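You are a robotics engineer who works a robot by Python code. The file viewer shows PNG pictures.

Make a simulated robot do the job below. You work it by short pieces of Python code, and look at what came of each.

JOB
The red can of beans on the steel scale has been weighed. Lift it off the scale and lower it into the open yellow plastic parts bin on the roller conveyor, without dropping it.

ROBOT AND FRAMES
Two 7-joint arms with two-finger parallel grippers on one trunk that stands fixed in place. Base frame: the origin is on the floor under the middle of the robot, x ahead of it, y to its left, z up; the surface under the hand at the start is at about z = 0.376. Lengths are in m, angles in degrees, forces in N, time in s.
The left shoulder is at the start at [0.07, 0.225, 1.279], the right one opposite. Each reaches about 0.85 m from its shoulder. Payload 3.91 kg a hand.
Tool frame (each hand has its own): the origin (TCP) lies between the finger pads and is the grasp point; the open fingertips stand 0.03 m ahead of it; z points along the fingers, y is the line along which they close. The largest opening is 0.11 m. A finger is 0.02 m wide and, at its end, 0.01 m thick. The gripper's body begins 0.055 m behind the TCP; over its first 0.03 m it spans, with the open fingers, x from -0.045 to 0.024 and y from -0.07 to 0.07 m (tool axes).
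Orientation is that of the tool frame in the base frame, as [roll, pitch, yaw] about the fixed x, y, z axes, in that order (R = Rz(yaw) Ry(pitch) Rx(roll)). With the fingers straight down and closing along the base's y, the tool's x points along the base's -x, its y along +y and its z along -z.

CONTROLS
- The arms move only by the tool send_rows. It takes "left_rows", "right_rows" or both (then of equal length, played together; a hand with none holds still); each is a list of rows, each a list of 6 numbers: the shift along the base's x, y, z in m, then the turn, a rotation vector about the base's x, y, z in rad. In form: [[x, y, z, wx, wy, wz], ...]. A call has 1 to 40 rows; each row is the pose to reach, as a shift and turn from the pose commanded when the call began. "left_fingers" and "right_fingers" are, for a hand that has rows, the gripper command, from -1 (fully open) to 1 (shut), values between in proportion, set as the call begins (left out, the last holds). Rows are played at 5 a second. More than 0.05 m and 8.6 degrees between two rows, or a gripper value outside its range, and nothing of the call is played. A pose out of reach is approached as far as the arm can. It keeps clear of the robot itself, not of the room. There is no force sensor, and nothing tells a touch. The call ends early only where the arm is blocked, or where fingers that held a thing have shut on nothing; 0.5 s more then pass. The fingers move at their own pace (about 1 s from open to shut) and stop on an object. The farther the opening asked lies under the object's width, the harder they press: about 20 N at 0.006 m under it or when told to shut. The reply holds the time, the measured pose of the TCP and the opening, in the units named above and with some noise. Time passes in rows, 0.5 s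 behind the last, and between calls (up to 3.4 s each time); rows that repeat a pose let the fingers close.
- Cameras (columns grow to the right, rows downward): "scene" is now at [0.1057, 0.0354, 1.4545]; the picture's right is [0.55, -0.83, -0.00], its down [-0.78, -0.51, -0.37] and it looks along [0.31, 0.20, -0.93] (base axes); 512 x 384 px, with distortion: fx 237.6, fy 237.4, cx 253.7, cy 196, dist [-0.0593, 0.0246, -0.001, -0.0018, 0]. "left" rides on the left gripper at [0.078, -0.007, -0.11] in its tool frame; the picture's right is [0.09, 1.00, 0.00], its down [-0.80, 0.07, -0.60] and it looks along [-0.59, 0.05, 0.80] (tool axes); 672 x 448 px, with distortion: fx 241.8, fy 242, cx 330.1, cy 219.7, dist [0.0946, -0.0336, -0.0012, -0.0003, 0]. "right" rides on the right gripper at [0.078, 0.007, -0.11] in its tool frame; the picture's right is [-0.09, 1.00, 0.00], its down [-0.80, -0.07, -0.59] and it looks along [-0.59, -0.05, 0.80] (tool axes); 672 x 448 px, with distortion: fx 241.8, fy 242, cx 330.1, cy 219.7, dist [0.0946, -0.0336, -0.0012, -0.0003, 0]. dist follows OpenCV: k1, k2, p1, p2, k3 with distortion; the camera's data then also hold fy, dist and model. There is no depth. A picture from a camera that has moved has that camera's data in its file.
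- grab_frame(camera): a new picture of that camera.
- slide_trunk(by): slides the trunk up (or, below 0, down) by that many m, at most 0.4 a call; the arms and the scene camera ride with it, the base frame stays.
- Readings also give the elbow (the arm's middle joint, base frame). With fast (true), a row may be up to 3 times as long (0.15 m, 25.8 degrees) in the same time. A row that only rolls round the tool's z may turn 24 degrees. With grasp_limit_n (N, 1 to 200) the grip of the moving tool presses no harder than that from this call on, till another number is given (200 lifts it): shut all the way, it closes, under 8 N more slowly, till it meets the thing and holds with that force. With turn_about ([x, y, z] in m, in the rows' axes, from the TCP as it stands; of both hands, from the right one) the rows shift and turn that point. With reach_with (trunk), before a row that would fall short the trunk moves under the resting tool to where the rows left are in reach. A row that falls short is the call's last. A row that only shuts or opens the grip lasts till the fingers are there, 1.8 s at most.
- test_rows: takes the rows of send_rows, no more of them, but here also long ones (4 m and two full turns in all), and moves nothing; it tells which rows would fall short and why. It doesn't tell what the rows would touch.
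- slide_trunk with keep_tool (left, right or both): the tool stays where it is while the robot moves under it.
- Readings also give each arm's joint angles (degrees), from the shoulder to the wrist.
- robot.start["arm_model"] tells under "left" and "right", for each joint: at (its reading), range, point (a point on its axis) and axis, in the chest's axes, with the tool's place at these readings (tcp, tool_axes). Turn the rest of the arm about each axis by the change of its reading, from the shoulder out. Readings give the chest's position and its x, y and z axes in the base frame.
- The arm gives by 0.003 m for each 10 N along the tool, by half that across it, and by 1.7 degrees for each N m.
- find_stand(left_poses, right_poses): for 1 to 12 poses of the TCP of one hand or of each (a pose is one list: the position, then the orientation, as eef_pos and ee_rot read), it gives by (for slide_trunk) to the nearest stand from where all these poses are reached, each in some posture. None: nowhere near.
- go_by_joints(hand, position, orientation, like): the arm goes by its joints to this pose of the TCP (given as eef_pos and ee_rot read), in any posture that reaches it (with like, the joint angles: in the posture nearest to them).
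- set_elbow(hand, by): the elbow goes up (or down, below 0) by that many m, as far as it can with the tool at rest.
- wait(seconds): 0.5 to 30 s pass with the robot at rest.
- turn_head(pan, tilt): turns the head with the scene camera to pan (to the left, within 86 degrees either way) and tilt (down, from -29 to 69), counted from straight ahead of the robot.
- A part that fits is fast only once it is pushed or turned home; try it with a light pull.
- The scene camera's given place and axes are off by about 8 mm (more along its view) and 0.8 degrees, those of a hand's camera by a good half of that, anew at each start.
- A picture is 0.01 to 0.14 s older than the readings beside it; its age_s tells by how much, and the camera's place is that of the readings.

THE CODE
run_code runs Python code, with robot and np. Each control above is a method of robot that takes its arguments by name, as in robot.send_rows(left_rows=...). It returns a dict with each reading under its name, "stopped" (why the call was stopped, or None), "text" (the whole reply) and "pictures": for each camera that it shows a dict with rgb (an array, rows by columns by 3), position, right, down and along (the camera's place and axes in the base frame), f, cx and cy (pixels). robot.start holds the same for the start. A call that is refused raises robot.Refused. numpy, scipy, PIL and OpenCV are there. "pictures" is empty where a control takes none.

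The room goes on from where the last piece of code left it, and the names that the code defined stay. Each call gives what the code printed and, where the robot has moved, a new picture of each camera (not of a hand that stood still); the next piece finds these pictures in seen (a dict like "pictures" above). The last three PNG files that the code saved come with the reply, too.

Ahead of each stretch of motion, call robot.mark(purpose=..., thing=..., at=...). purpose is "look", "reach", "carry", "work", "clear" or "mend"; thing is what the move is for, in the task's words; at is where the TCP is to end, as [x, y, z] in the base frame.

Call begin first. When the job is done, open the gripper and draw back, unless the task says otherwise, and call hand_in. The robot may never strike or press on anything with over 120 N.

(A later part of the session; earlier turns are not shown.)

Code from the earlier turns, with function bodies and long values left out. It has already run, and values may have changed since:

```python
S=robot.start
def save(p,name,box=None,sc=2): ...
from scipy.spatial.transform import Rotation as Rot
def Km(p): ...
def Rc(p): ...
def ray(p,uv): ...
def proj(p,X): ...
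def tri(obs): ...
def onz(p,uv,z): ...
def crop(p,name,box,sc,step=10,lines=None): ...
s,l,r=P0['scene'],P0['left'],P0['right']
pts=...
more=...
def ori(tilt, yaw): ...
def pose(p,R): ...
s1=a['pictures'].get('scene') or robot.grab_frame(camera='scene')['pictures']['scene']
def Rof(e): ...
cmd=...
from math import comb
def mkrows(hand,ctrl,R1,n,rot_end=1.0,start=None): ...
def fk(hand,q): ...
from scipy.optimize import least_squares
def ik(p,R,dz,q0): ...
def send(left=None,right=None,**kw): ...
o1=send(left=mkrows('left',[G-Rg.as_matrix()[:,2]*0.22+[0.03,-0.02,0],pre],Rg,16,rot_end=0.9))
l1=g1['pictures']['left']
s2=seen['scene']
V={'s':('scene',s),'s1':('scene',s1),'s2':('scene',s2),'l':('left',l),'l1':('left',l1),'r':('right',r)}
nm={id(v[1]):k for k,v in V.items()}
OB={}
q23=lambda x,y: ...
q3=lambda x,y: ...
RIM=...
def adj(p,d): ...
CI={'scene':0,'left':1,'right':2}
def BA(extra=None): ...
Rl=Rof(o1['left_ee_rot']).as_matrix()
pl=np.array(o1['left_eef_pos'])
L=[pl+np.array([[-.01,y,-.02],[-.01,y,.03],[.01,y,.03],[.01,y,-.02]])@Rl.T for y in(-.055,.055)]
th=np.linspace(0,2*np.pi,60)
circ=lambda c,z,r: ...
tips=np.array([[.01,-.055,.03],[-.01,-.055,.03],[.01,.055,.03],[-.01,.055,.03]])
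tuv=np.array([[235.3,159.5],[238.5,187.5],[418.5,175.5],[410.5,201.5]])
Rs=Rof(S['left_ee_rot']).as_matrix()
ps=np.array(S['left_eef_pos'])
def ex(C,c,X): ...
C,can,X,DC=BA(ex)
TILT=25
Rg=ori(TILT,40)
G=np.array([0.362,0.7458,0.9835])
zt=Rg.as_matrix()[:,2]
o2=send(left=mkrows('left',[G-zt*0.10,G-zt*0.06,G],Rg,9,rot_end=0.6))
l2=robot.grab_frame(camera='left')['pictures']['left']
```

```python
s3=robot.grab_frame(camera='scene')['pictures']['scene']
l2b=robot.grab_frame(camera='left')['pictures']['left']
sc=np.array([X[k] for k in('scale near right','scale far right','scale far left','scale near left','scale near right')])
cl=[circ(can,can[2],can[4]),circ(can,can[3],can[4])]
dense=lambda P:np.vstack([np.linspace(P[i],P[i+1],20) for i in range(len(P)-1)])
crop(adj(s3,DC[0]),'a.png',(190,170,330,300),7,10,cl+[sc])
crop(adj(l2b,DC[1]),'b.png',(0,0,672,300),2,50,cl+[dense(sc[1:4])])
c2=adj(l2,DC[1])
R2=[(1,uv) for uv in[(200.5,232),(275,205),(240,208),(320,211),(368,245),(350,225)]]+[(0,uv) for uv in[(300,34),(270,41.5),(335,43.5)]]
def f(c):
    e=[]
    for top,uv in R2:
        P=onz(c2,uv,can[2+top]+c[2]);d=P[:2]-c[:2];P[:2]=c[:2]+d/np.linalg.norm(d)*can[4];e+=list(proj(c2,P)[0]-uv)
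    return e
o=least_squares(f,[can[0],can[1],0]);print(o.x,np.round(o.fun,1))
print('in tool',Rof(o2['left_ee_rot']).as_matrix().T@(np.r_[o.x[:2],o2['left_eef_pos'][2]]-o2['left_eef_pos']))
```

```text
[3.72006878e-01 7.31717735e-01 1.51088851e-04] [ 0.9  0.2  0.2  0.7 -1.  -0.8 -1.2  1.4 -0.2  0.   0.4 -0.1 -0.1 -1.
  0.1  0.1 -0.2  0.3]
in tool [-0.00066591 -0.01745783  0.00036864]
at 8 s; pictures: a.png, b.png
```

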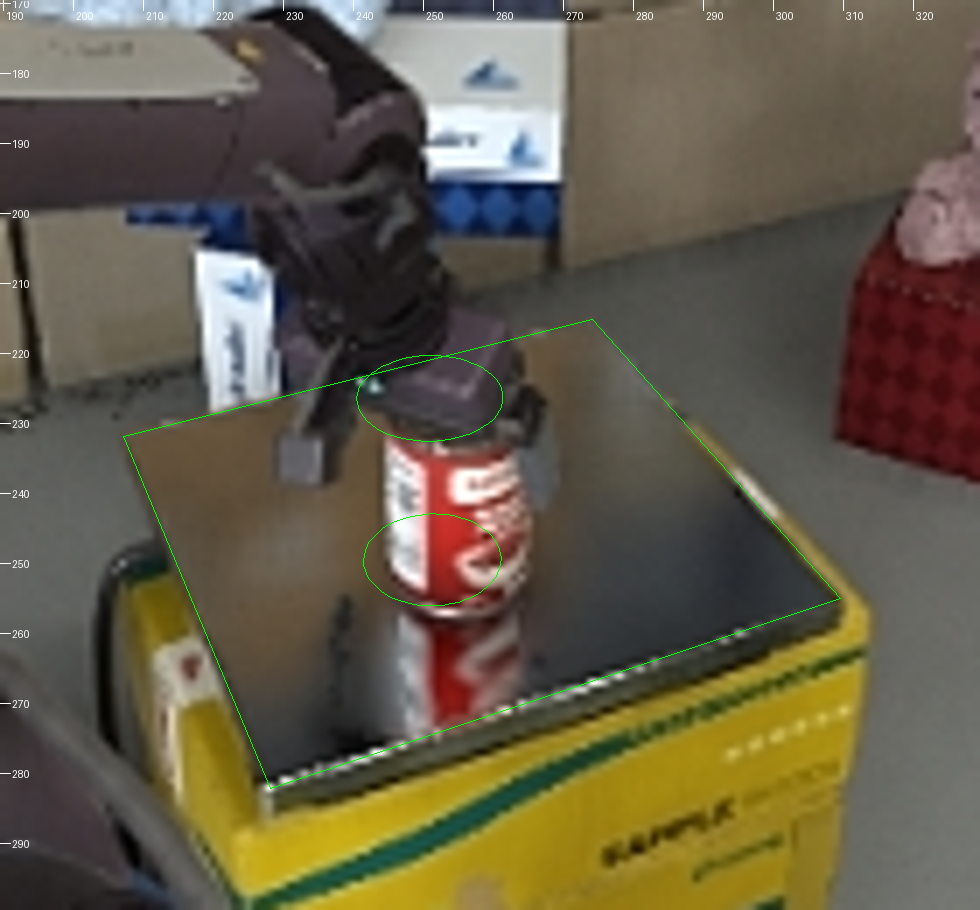

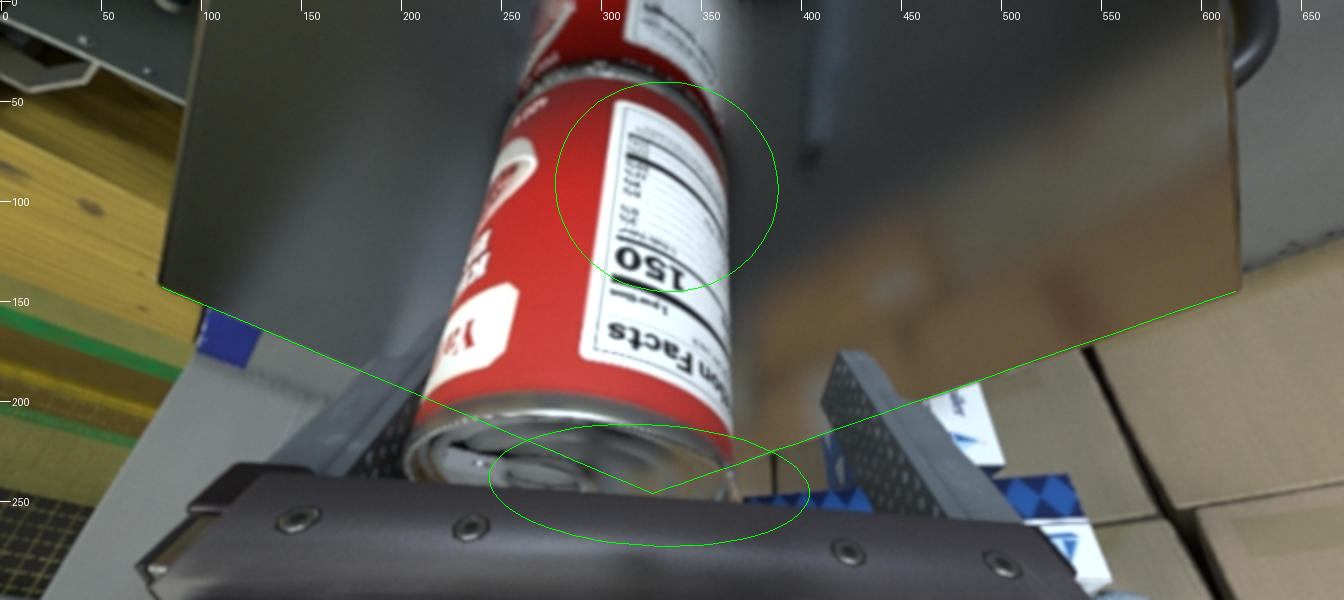

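```python
can2=np.r_[o.x[:2],can[2:]]
G=np.array([0.3728,0.7324,0.9835])
robot.mark(purpose='mend',thing='red can of beans',at=G.tolist())
o3=send(left=mkrows('left',[G],Rg,3))
l3=robot.grab_frame(camera='left')['pictures']['left']
crop(adj(l3,DC[1]),'a.png',(170,20,490,290),3,20,[circ(can2,can[2],can[4]),circ(can2,can[3],can[4])])
robot.mark(purpose='reach',thing='red can of beans',at=G.tolist())
o4=send(left=[[0,0,0,0,0,0]],left_fingers=1)
l4=robot.grab_frame(camera='left')['pictures']['left']
crop(adj(l4,DC[1]),'b.png',(170,20,490,290),3,20,[circ(can2,can[2],can[4]),circ(can2,can[3],can[4])])
```

```text
left max step 0.0083 0.0
None
clock: 9.2
left_eef_pos: [0.3712, 0.7306, 0.9836]
left_ee_rot: [179.9, 24.9, -140.0]
left_grip_width: 0.1101
left_joint angles: [33.7, 102.9, -59.7, 78.5, -44.0, 4.9, 116.1]
left_elbow: [0.0516, 0.5228, 1.3275]
right_eef_pos: [0.3758, -0.0072, 1.1749]
right_ee_rot: [-179.9, -0.2, 180.0]
right_grip_width: 0.1099
right_joint angles: [138.5, 15.6, -109.0, 112.7, -66.5, 40.9, -172.2]
right_elbow: [0.2708, -0.2868, 1.4954]
left joints allow a turn about the tool's z of: [360.0, -60.0]
trunk travel left (down, up): [-0.774, 0.166]
chest position: [0.0032, 0.0028, 1.2785]
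chest axes: [[1.0, -0.0001, -0.0029], [0.0, 1.0, -0.0025], [0.0029, 0.0025, 1.0]]
head pan, tilt: [66.1, 27.9]
cmd [0.3728 0.7324 0.9835] [-180.   25. -140.]
None
clock: 10.6
left_eef_pos: [0.3711, 0.7311, 0.9838]
left_ee_rot: [179.9, 24.9, -140.0]
left_grip_width: 0.075
left_joint angles: [33.8, 103.0, -59.8, 78.5, -43.9, 4.9, 116.1]
left_elbow: [0.0514, 0.52, 1.3293]
right_eef_pos: [0.3763, -0.0077, 1.1753]
right_ee_rot: [-179.9, -0.2, 180.0]
right_grip_width: 0.1099
right_joint angles: [138.5, 15.7, -109.0, 112.7, -66.5, 41.0, -172.3]
right_elbow: [0.2708, -0.2868, 1.4954]
left joints allow a turn about the tool's z of: [360.0, -60.0]
trunk travel left (down, up): [-0.774, 0.166]
chest position: [0.0032, 0.0029, 1.2785]
chest axes: [[1.0, -0.0001, -0.0029], [0.0001, 1.0, -0.0026], [0.0029, 0.0026, 1.0]]
head pan, tilt: [66.1, 27.9]
cmd [0.3728 0.7324 0.9835] [-180.   25. -140.]
at 11 s; pictures: scene, left, a.png, b.png
```

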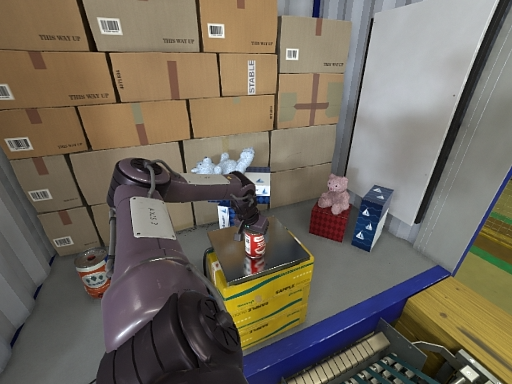

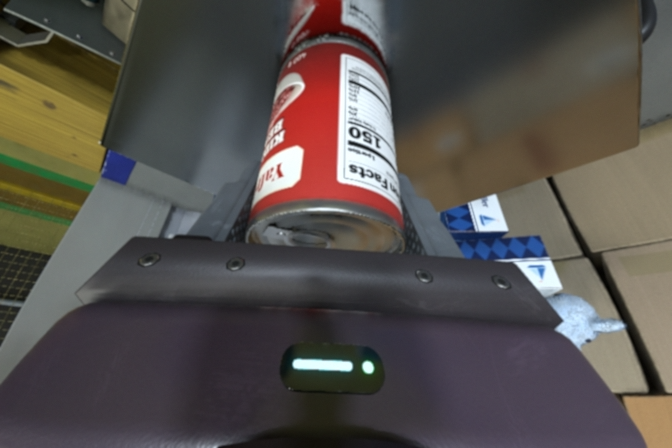

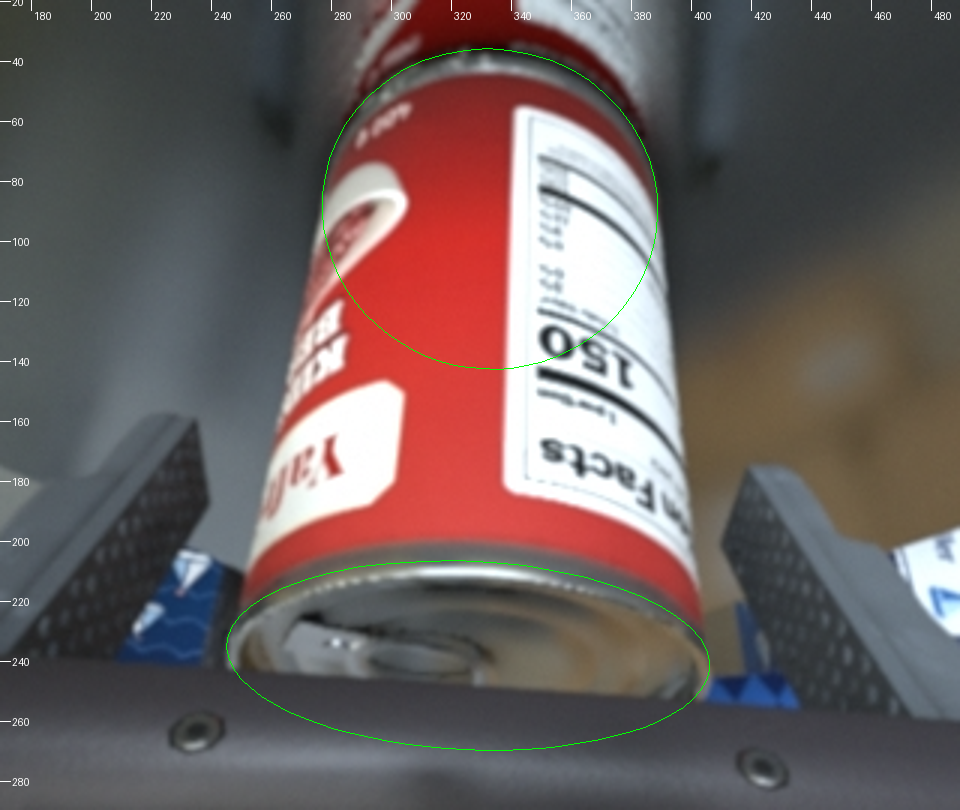

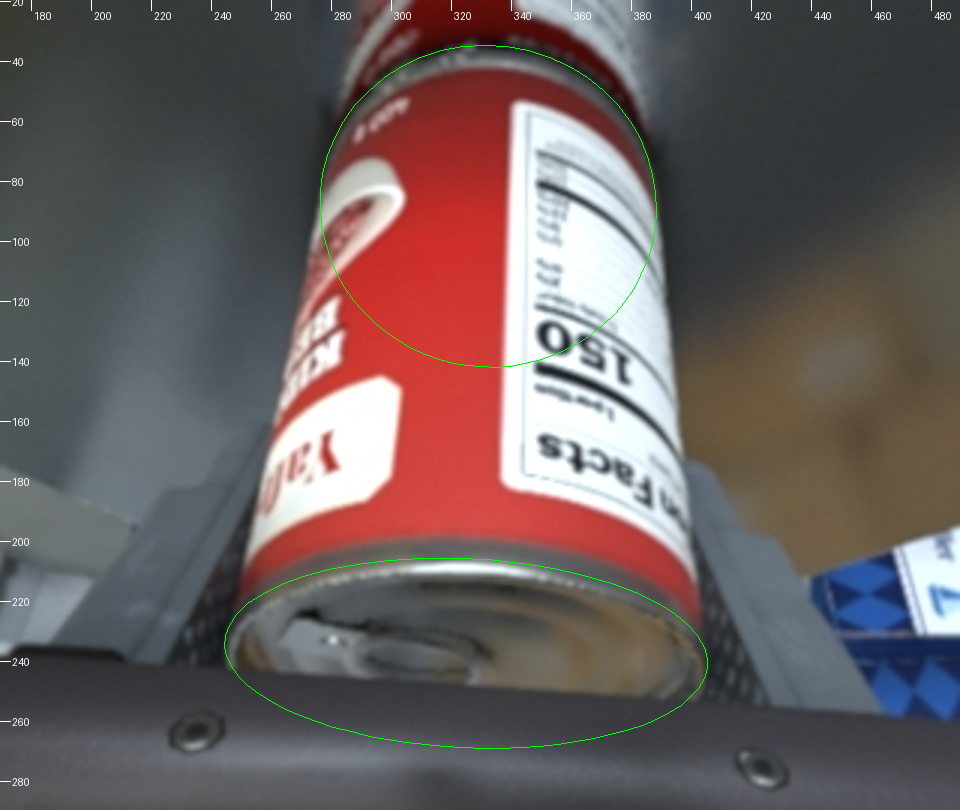

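```python
Rb=ori(TILT,-15);A=np.array([0.602,-0.098,1.05])
N=30
lr=mkrows('left',[G+[0,0,0.09],G+[0,0,0.13],[0.60,0.58,1.08],[0.63,0.20,1.06],A],Rb,N)
# begin turning only once the can is off the scale
rv=np.array(lr[-1][3:])
for i,row in enumerate(lr):
    t=np.clip(((i+1)/N-0.17)/0.83,0,1);row[3:]=[float(v) for v in rv*t*t*(3-2*t)]
print((np.array(lr)[:,:3]+G).round(3))
print(np.linalg.norm(np.diff(np.array(lr)[:,:3],axis=0),axis=1).max())
for p,Rr in [([0.42,-0.34,1.17],ori(15,-45)),([0.42,-0.34,1.17],ori(15,-30)),([0.42,-0.34,1.17],ori(25,-30)),([0.42,-0.34,1.17],ori(20,-20))]:
    rr=mkrows('right',[p],Rr,16);rr+= [rr[-1]]*(N-16)
    print(p,robot.test_rows(left_rows=lr,right_rows=rr)['text'])
ext=lr+[[lr[-1][0],lr[-1][1],lr[-1][2]-0.03*k]+lr[-1][3:] for k in range(1,9)]
print(robot.test_rows(left_rows=ext)['text'])
```

```text
left max step 0.0642 2.7
[[ 0.373  0.732  0.985]
 [ 0.373  0.732  0.989]
 [ 0.373  0.732  0.996]
 [ 0.373  0.732  1.004]
 [ 0.374  0.732  1.014]
 [ 0.375  0.731  1.025]
 [ 0.378  0.729  1.036]
 [ 0.382  0.725  1.046]
 [ 0.389  0.718  1.056]
 [ 0.399  0.708  1.065]
 [ 0.412  0.693  1.072]
 [ 0.428  0.674  1.077]
 [ 0.447  0.648  1.081]
 [ 0.469  0.615  1.082]
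 [ 0.491  0.576  1.082]
 [ 0.514  0.53   1.081]
 [ 0.536  0.478  1.079]
 [ 0.555  0.421  1.076]
 [ 0.573  0.36   1.072]
 [ 0.586  0.298  1.068]
 [ 0.597  0.235  1.065]
 [ 0.604  0.174  1.062]
 [ 0.608  0.116  1.059]
 [ 0.609  0.063  1.056]
 [ 0.609  0.016  1.054]
 [ 0.607 -0.024  1.053]
 [ 0.605 -0.056  1.051]
 [ 0.604 -0.079  1.051]
 [ 0.602 -0.093  1.05 ]
 [ 0.602 -0.098  1.05 ]]
0.06420521128801075
right max step 0.0313 4.4
[0.42, -0.34, 1.17] right hand would fall short: row 13, 14, 15, 16, 17, 18, 19, 20, 21, 22, 23, 24, 25, 26, 27, 28, 29, 30 (row 13: joint 3, 7 at its end (1 is at the shoulder); short by 0.011 m and 1.0 degrees; another posture of the arm reaches the last pose; with reach_with the robot looks for a place from which the rows are in reach)
right max step 0.0313 3.1
[0.42, -0.34, 1.17] right hand would fall short: row 9, 10, 11, 12, 13, 14, 15, 16, 17, 18, 19, 20, 21, 22, 23, 24, 25, 26, 27, 28, 29, 30 (row 9: joint 3, 7 at its end (1 is at the shoulder); short by 0.012 m and 1.0 degrees; another posture of the arm reaches the last pose; with reach_with the robot looks for a place from which the rows are in reach)
right max step 0.0313 3.6
[0.42, -0.34, 1.17] right hand would fall short: row 10, 11, 12, 13, 14, 15, 16, 17, 18, 19, 20, 21, 22, 23, 24, 25, 26, 27, 28, 29, 30 (row 10: joint 1, 3, 7 at its end (1 is at the shoulder); short by 0.012 m and 1.0 degrees; the last pose is in reach with the trunk moved by -0.05 m; with reach_with the robot looks for a place from which the rows are in reach)
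right max step 0.0313 2.6
[0.42, -0.34, 1.17] right hand would fall short: row 8, 9, 10, 11, 12, 13, 14, 15, 16, 17, 18, 19, 20, 21, 22, 23, 24, 25, 26, 27, 28, 29, 30 (row 8: joint 1, 3, 7 at its end (1 is at the shoulder); short by 0.007 m and 0.0 degrees; another posture of the arm reaches the last pose; with reach_with the robot looks for a place from which the rows are in reach)
every row is in reach
at 11 s; pictures: scene
```

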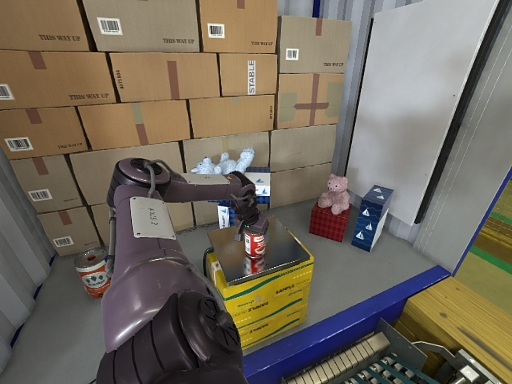

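```python
def bez(C,u):
    C=np.array(C,float);m=len(C)-1
    return sum(comb(m,k)*(u**k*(1-u)**(m-k))[:,None]*C[k] for k in range(m+1))
N=32
Pd=bez([G,G+[0,0,0.09],G+[0,0,0.13],[0.60,0.58,1.08],[0.63,0.20,1.06],A],np.linspace(0,1,500))
sl=np.r_[0,np.cumsum(np.linalg.norm(np.diff(Pd,axis=0),axis=1))]
k=np.arange(N)+.5;v=np.sin(np.pi/2*np.minimum(1,np.minimum(k,N-k)/10));sk=np.cumsum(v)/v.sum()*sl[-1]
PP=np.c_[[np.interp(sk,sl,Pd[:,j]) for j in range(3)]].T
t=np.clip((sk-0.05)/(sl[-1]-0.05),0,1)
rv=(Rb*cmd['left'][1].inv()).as_rotvec()
lr=np.c_[PP-G,t[:,None]*rv].tolist()
print(np.diff(sk).max())
for p,Rr in [([0.44,-0.35,1.15],ori(25,-55)),([0.44,-0.35,1.15],ori(30,-45)),([0.44,-0.35,1.17],ori(25,-55))]:
    rr=mkrows('right',[p],Rr,16);rr+= [rr[-1]]*(N-16)
    print(p,robot.test_rows(left_rows=lr,right_rows=rr)['text'])
```

```text
0.0384795780848991
right max step 0.0326 5.6
[0.44, -0.35, 1.15] every row is in reach
right max step 0.0326 5.0
[0.44, -0.35, 1.15] every row is in reach
right max step 0.0325 5.6
[0.44, -0.35, 1.17] every row is in reach
at 11 s; pictures: scene
```

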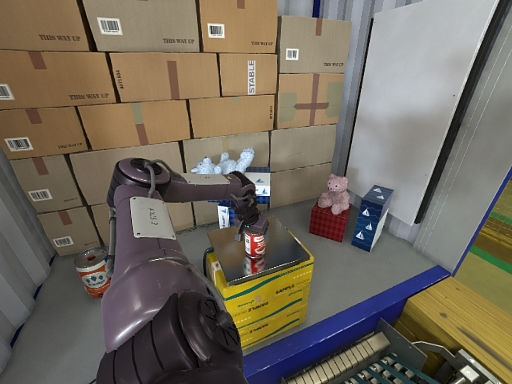

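```python
rr=mkrows('right',[[0.44,-0.35,1.15]],ori(27,-52),16);rr+= [rr[-1]]*(N-16)
tt=robot.test_rows(left_rows=lr,right_rows=rr)['text'];print(tt)
assert 'every row' in tt
robot.mark(purpose='carry',thing='red can of beans',at=A.tolist())
o5=send(left=lr,right=rr)
l5=robot.grab_frame(camera='left')['pictures']['left']
if not o5['stopped']:
    robot.mark(purpose='look',thing='yellow plastic parts bin',at=A.tolist())
    h5=robot.turn_head(pan=-12,tilt=45)
    s5=robot.grab_frame(camera='scene')['pictures']['scene'];save(s5,'s.png',sc=3)
```

```text
right max step 0.0326 5.4
every row is in reach
None
clock: 18.2
left_eef_pos: [0.6004, -0.0988, 1.0506]
left_ee_rot: [179.5, 25.2, 165.0]
left_grip_width: 0.075
left_joint angles: [95.4, -2.7, -94.7, 63.9, -72.3, -13.2, 140.7]
left_elbow: [0.3693, 0.1929, 1.3054]
right_eef_pos: [0.4391, -0.3499, 1.15]
right_ee_rot: [-180.0, 27.2, 128.4]
right_grip_width: 0.1099
right_joint angles: [156.0, 52.4, -144.3, 125.6, -82.7, 4.5, -161.6]
right_elbow: [0.163, -0.458, 1.4452]
left joints allow a turn about the tool's z of: [210.0, -40.0]
right joints allow a turn about the tool's z of: [330.0, -10.0]
trunk travel left (down, up): [-0.774, 0.166]
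chest position: [0.006, -0.0029, 1.2793]
chest axes: [[1.0, 0.0, -0.0046], [0.0, 1.0, 0.0017], [0.0046, -0.0017, 1.0]]
head pan, tilt: [66.1, 27.9]
cmd [ 0.602 -0.098  1.05 ] [-180.   25.  165.]
at 20 s; pictures: scene, right, left, s.png
```

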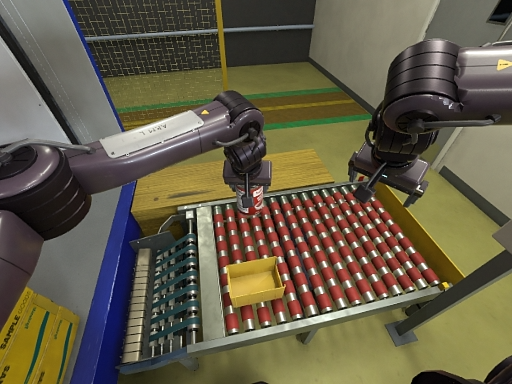

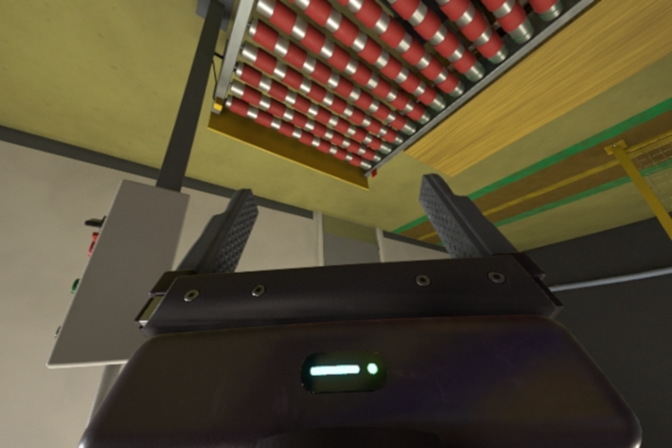

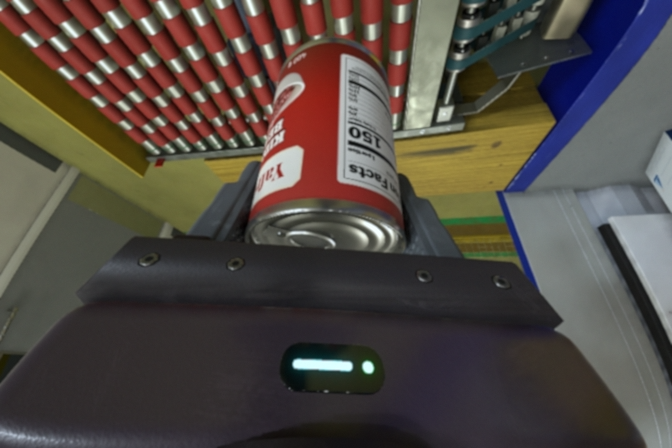

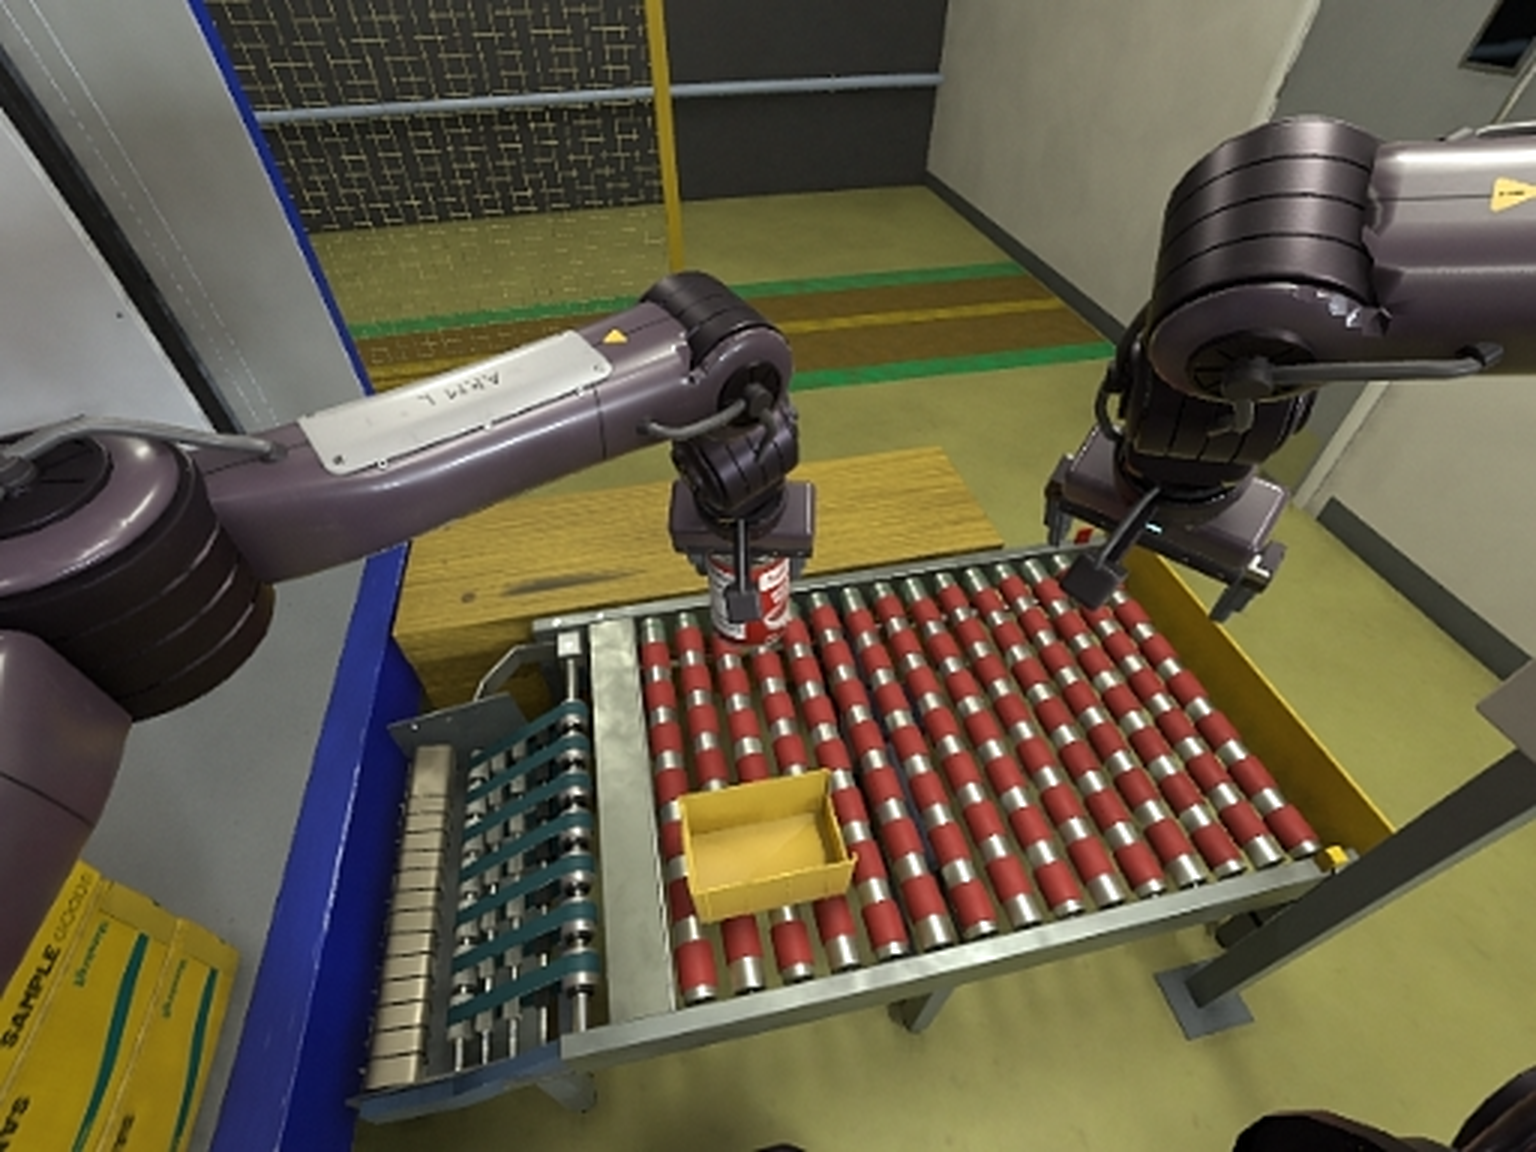

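```python
r5=seen['right'];cr5=adj(r5,DC[2]);cs5=adj(s5,DC[0])
Xp,e=tri([(cs5,q3(1477,707)),(cr5,(189,194))]);print(Xp,e)
for uv in[(123,180),(48,365),(125,362)]:
    o_,d=ray(cr5,uv);print(o_+d*(Xp[1]-o_[1])/d[1])
print(onz(cs5,q3(1205,1000),0))
rim=np.array([X[k] for k in('bin top near-right','bin top near-left','bin top far-left','bin top far-right')])
crop(cs5,'a.png',(215,245,295,315),13,10,[rim])
crop(l5,'b.png',(380,20,600,200),5)
print(h5['text'])
```

```text
[ 0.3784 -0.7886  0.9125] [array([-0.1,  0.2]), array([0.1, 0.3])]
[ 0.2730595  -0.7886      0.91543892]
[ 0.27308546 -0.7886      1.21620095]
[ 0.35504213 -0.7886      1.2186397 ]
[ 0.31857248 -0.90401587  0.        ]
clock: 20.1
left_eef_pos: [0.6005, -0.0992, 1.0503]
left_ee_rot: [179.5, 25.2, 165.0]
left_grip_width: 0.075
left_joint angles: [95.4, -2.7, -94.7, 63.9, -72.3, -13.2, 140.7]
left_elbow: [0.3693, 0.1929, 1.3054]
right_eef_pos: [0.4392, -0.3502, 1.1498]
right_ee_rot: [-180.0, 27.2, 128.4]
right_grip_width: 0.1099
right_joint angles: [156.0, 52.4, -144.3, 125.6, -82.7, 4.5, -161.6]
right_elbow: [0.163, -0.458, 1.4452]
trunk travel left (down, up): [-0.774, 0.166]
chest position: [0.0061, -0.0031, 1.2793]
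chest axes: [[1.0, 0.0, -0.0047], [0.0, 1.0, 0.0019], [0.0047, -0.0019, 1.0]]
head pan, tilt: [-12.1, 45.1]
at 20 s; pictures: a.png, b.png
```

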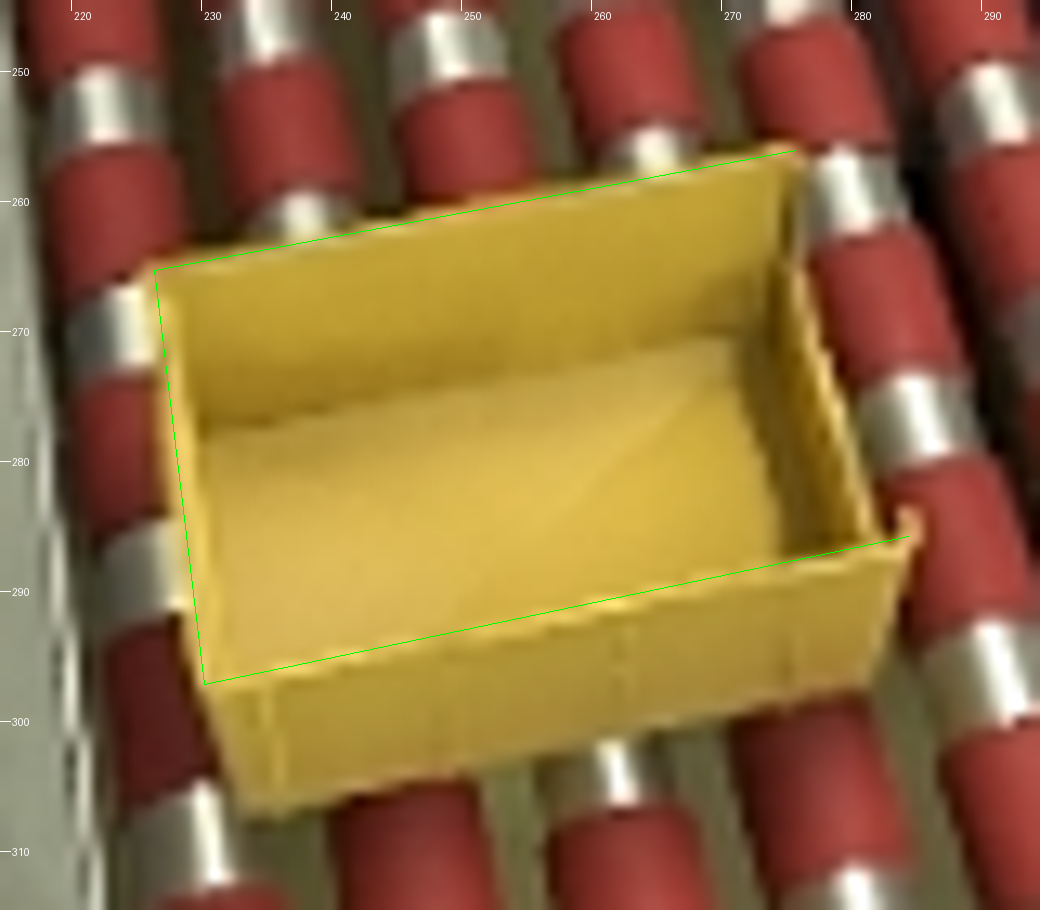

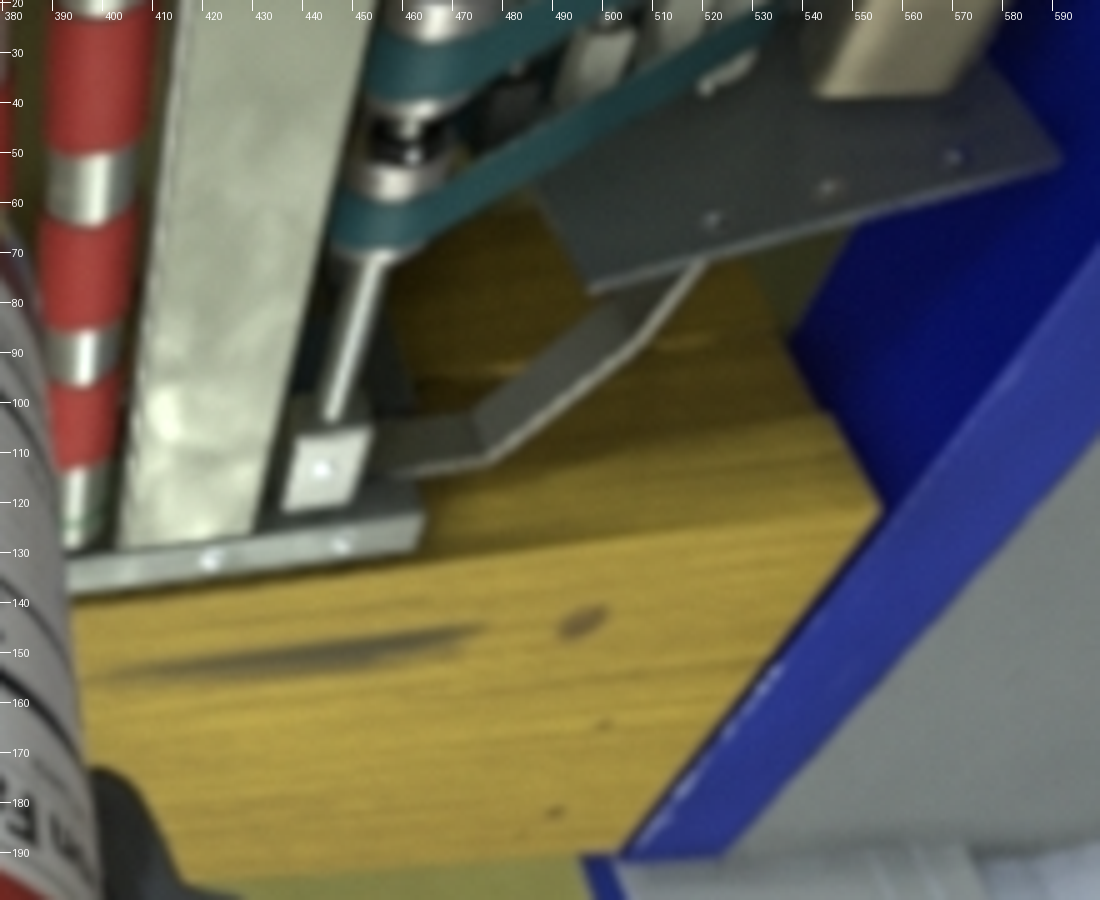

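```python
robot.mark(purpose='carry',thing='red can of beans',at=[0.602,-0.098,0.65])
o6=robot.slide_trunk(by=-0.4);print(o6['stopped'],o6['text'])
for h in cmd: cmd[h]=(cmd[h][0]+[0,0,-0.4],cmd[h][1])
s6=robot.grab_frame(camera='scene')['pictures']['scene'];l6=robot.grab_frame(camera='left')['pictures']['left']
crop(adj(s6,DC[0]),'a.png',(190,160,330,270),8,10,[rim])
crop(adj(l6,DC[1]),'b.png',(0,0,672,300),2,50,[dense(rim)])
save(s6,'s.png',sc=3)
```

```text
None clock: 25.4
left_eef_pos: [0.6005, -0.0982, 0.6516]
left_ee_rot: [179.5, 25.2, 165.0]
left_grip_width: 0.0749
left_joint angles: [95.1, -2.8, -94.4, 63.4, -72.3, -13.5, 140.2]
left_elbow: [0.3696, 0.1909, 0.9053]
right_eef_pos: [0.4372, -0.351, 0.7527]
right_ee_rot: [-180.0, 27.2, 128.4]
right_grip_width: 0.1099
right_joint angles: [156.4, 52.0, -144.9, 125.4, -82.1, 4.7, -161.7]
right_elbow: [0.1627, -0.4545, 1.0516]
trunk travel left (down, up): [-0.374, 0.566]
chest position: [0.0042, -0.0017, 0.8804]
chest axes: [[1.0, 0.0, -0.0047], [0.0, 1.0, 0.0019], [0.0047, -0.0019, 1.0]]
head pan, tilt: [-12.1, 45.1]
at 25 s; pictures: scene, right, left, a.png, b.png, s.png
```

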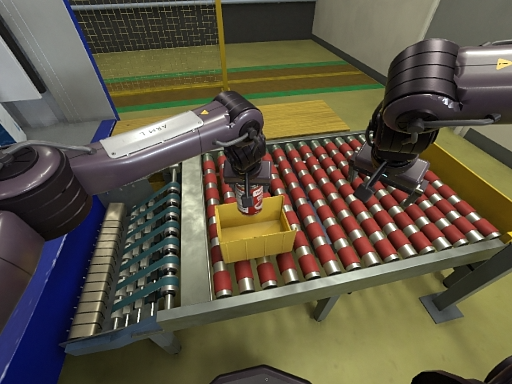

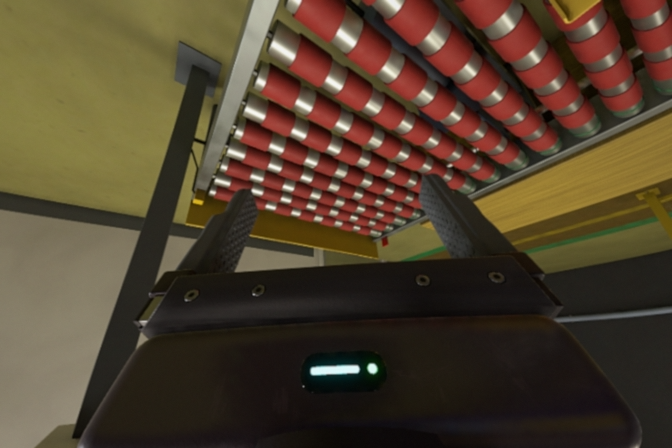

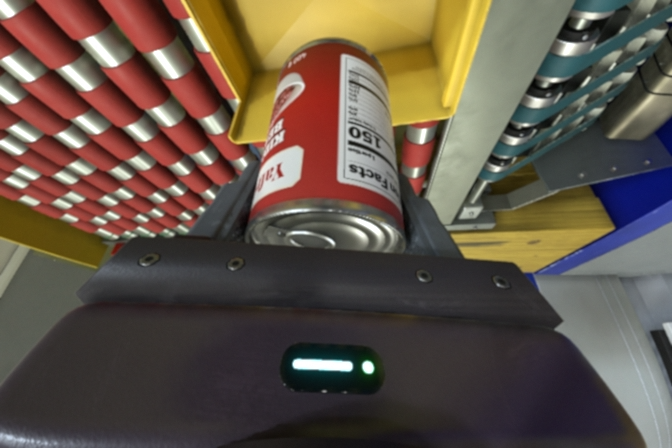

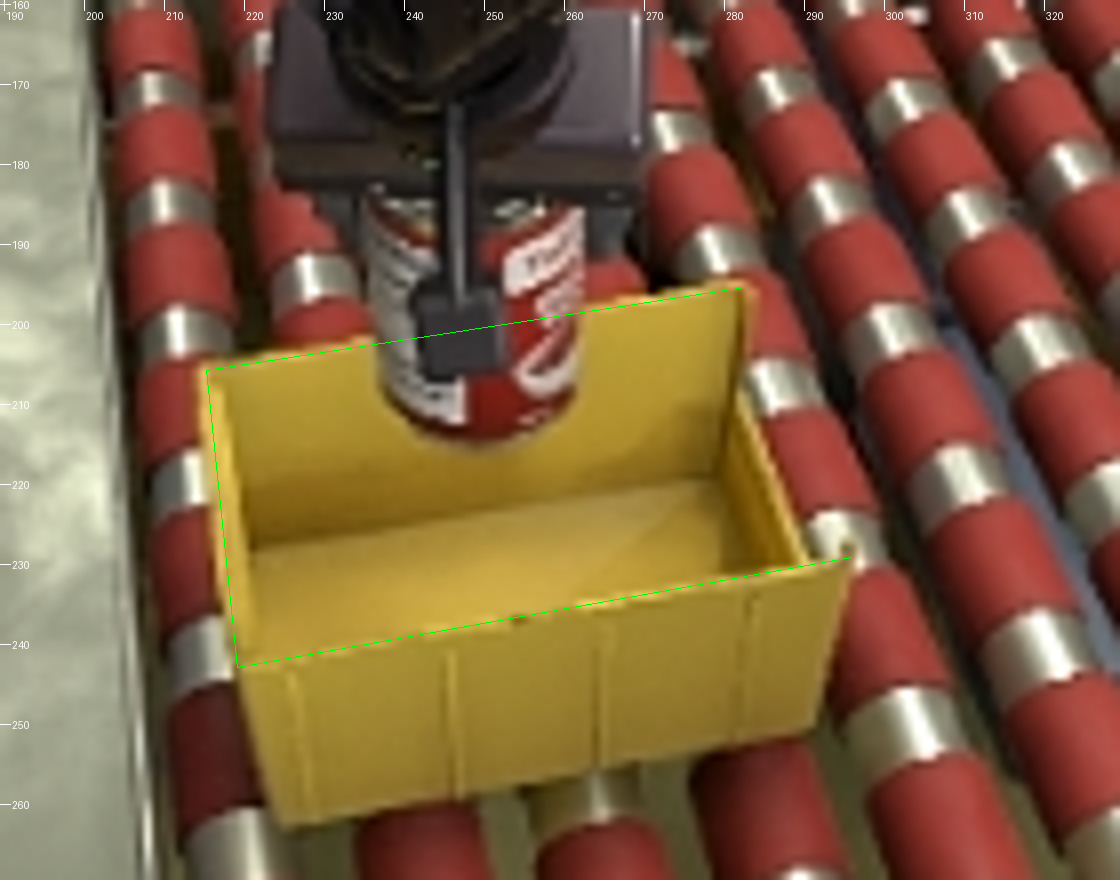

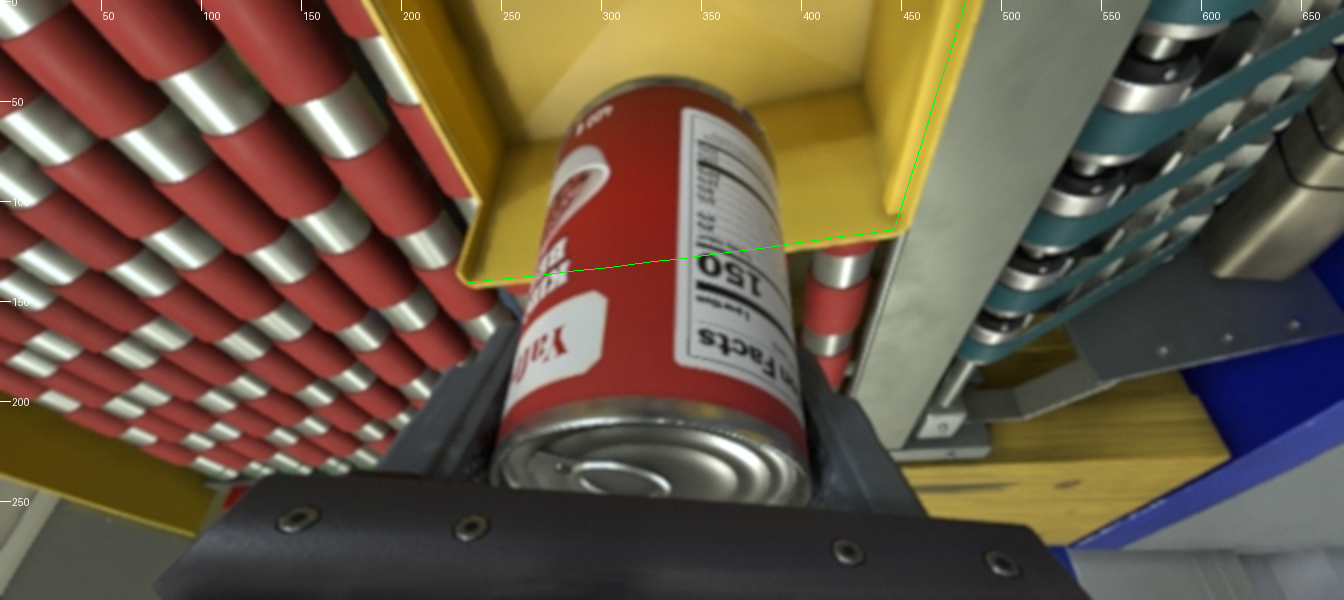

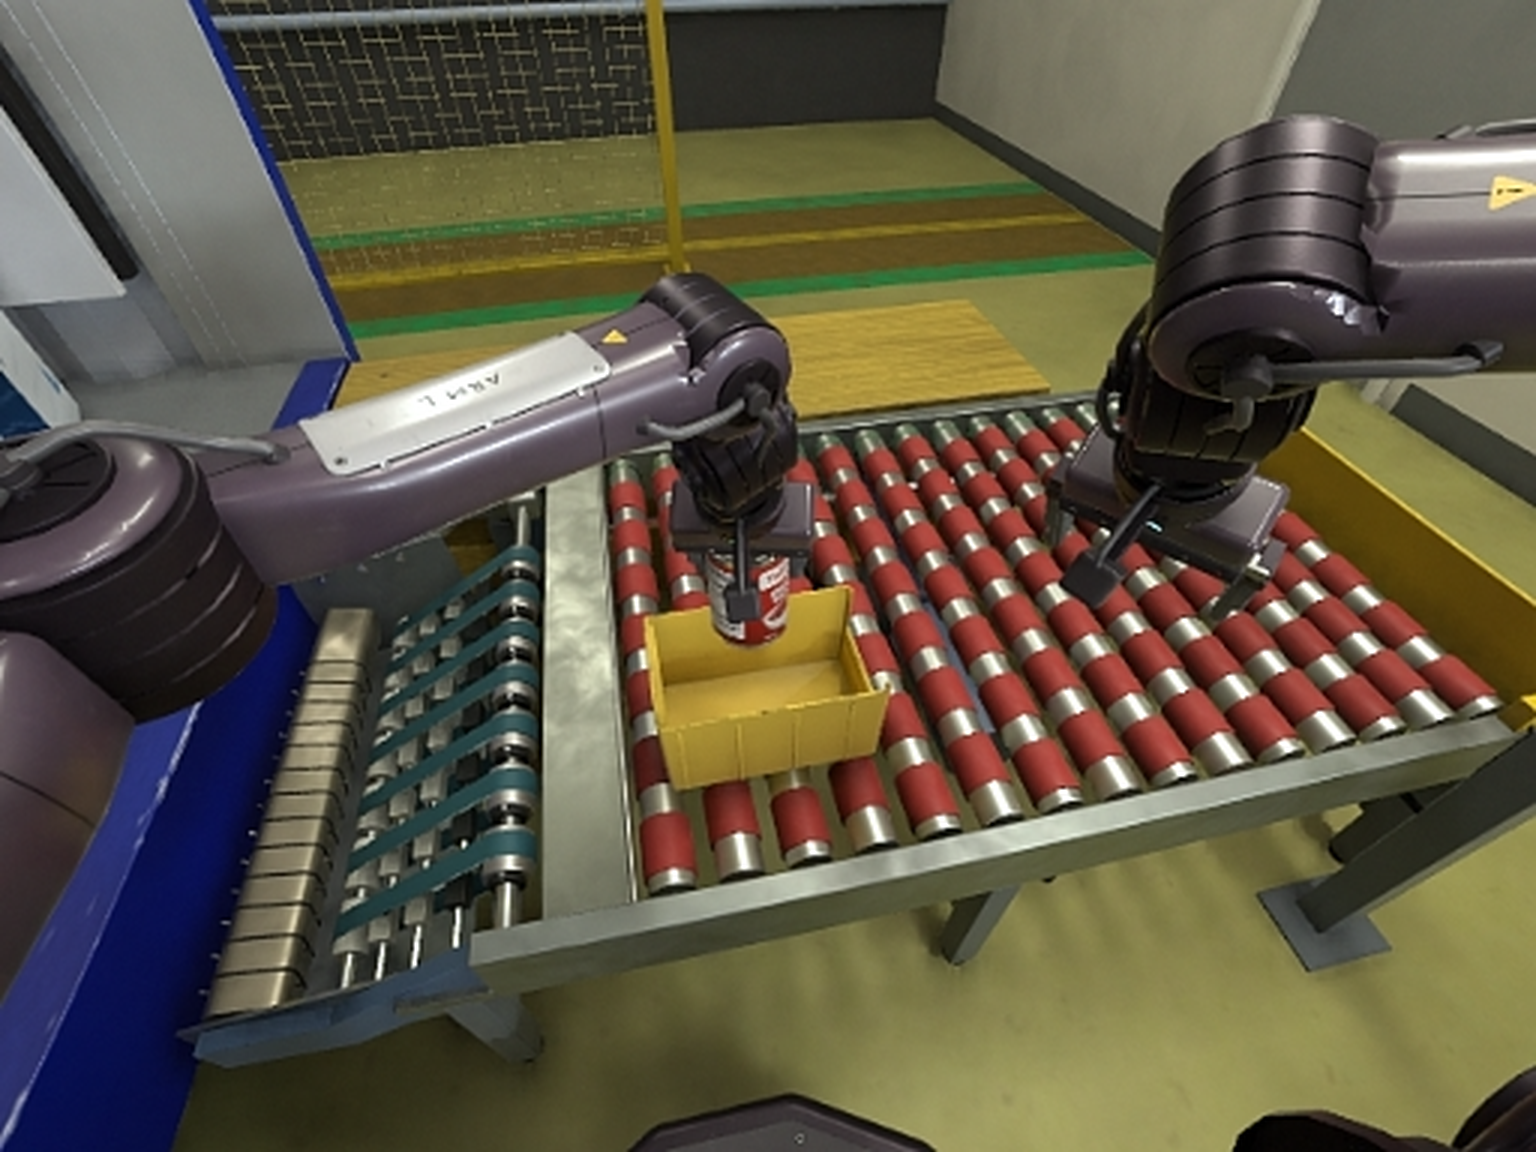

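```python
r6=seen['right']
crop(l6,'a.png',(210,40,300,160),8)
crop(l6,'b.png',(370,20,480,135),8)
crop(r6,'c.png',(530,0,620,50),10)
for dz in (0.16,0.18,0.2):
    print(robot.test_rows(left_rows=[[0.005,0,-dz*k/8,0,0,0] for k in range(1,9)])['text'])
print(ik(np.array([0.607,-0.1,0.47]),Rb,-0.4,o6['left_joint angles']))
```

```text
every row is in reach
every row is in reach
every row is in reach
(array([ 50.,  -6., -55.,  50., -43., -57.,  79.]), np.float64(0.0), array([0.31, 0.18, 0.7 ]))
at 25 s; pictures: scene, a.png, b.png, c.png
```

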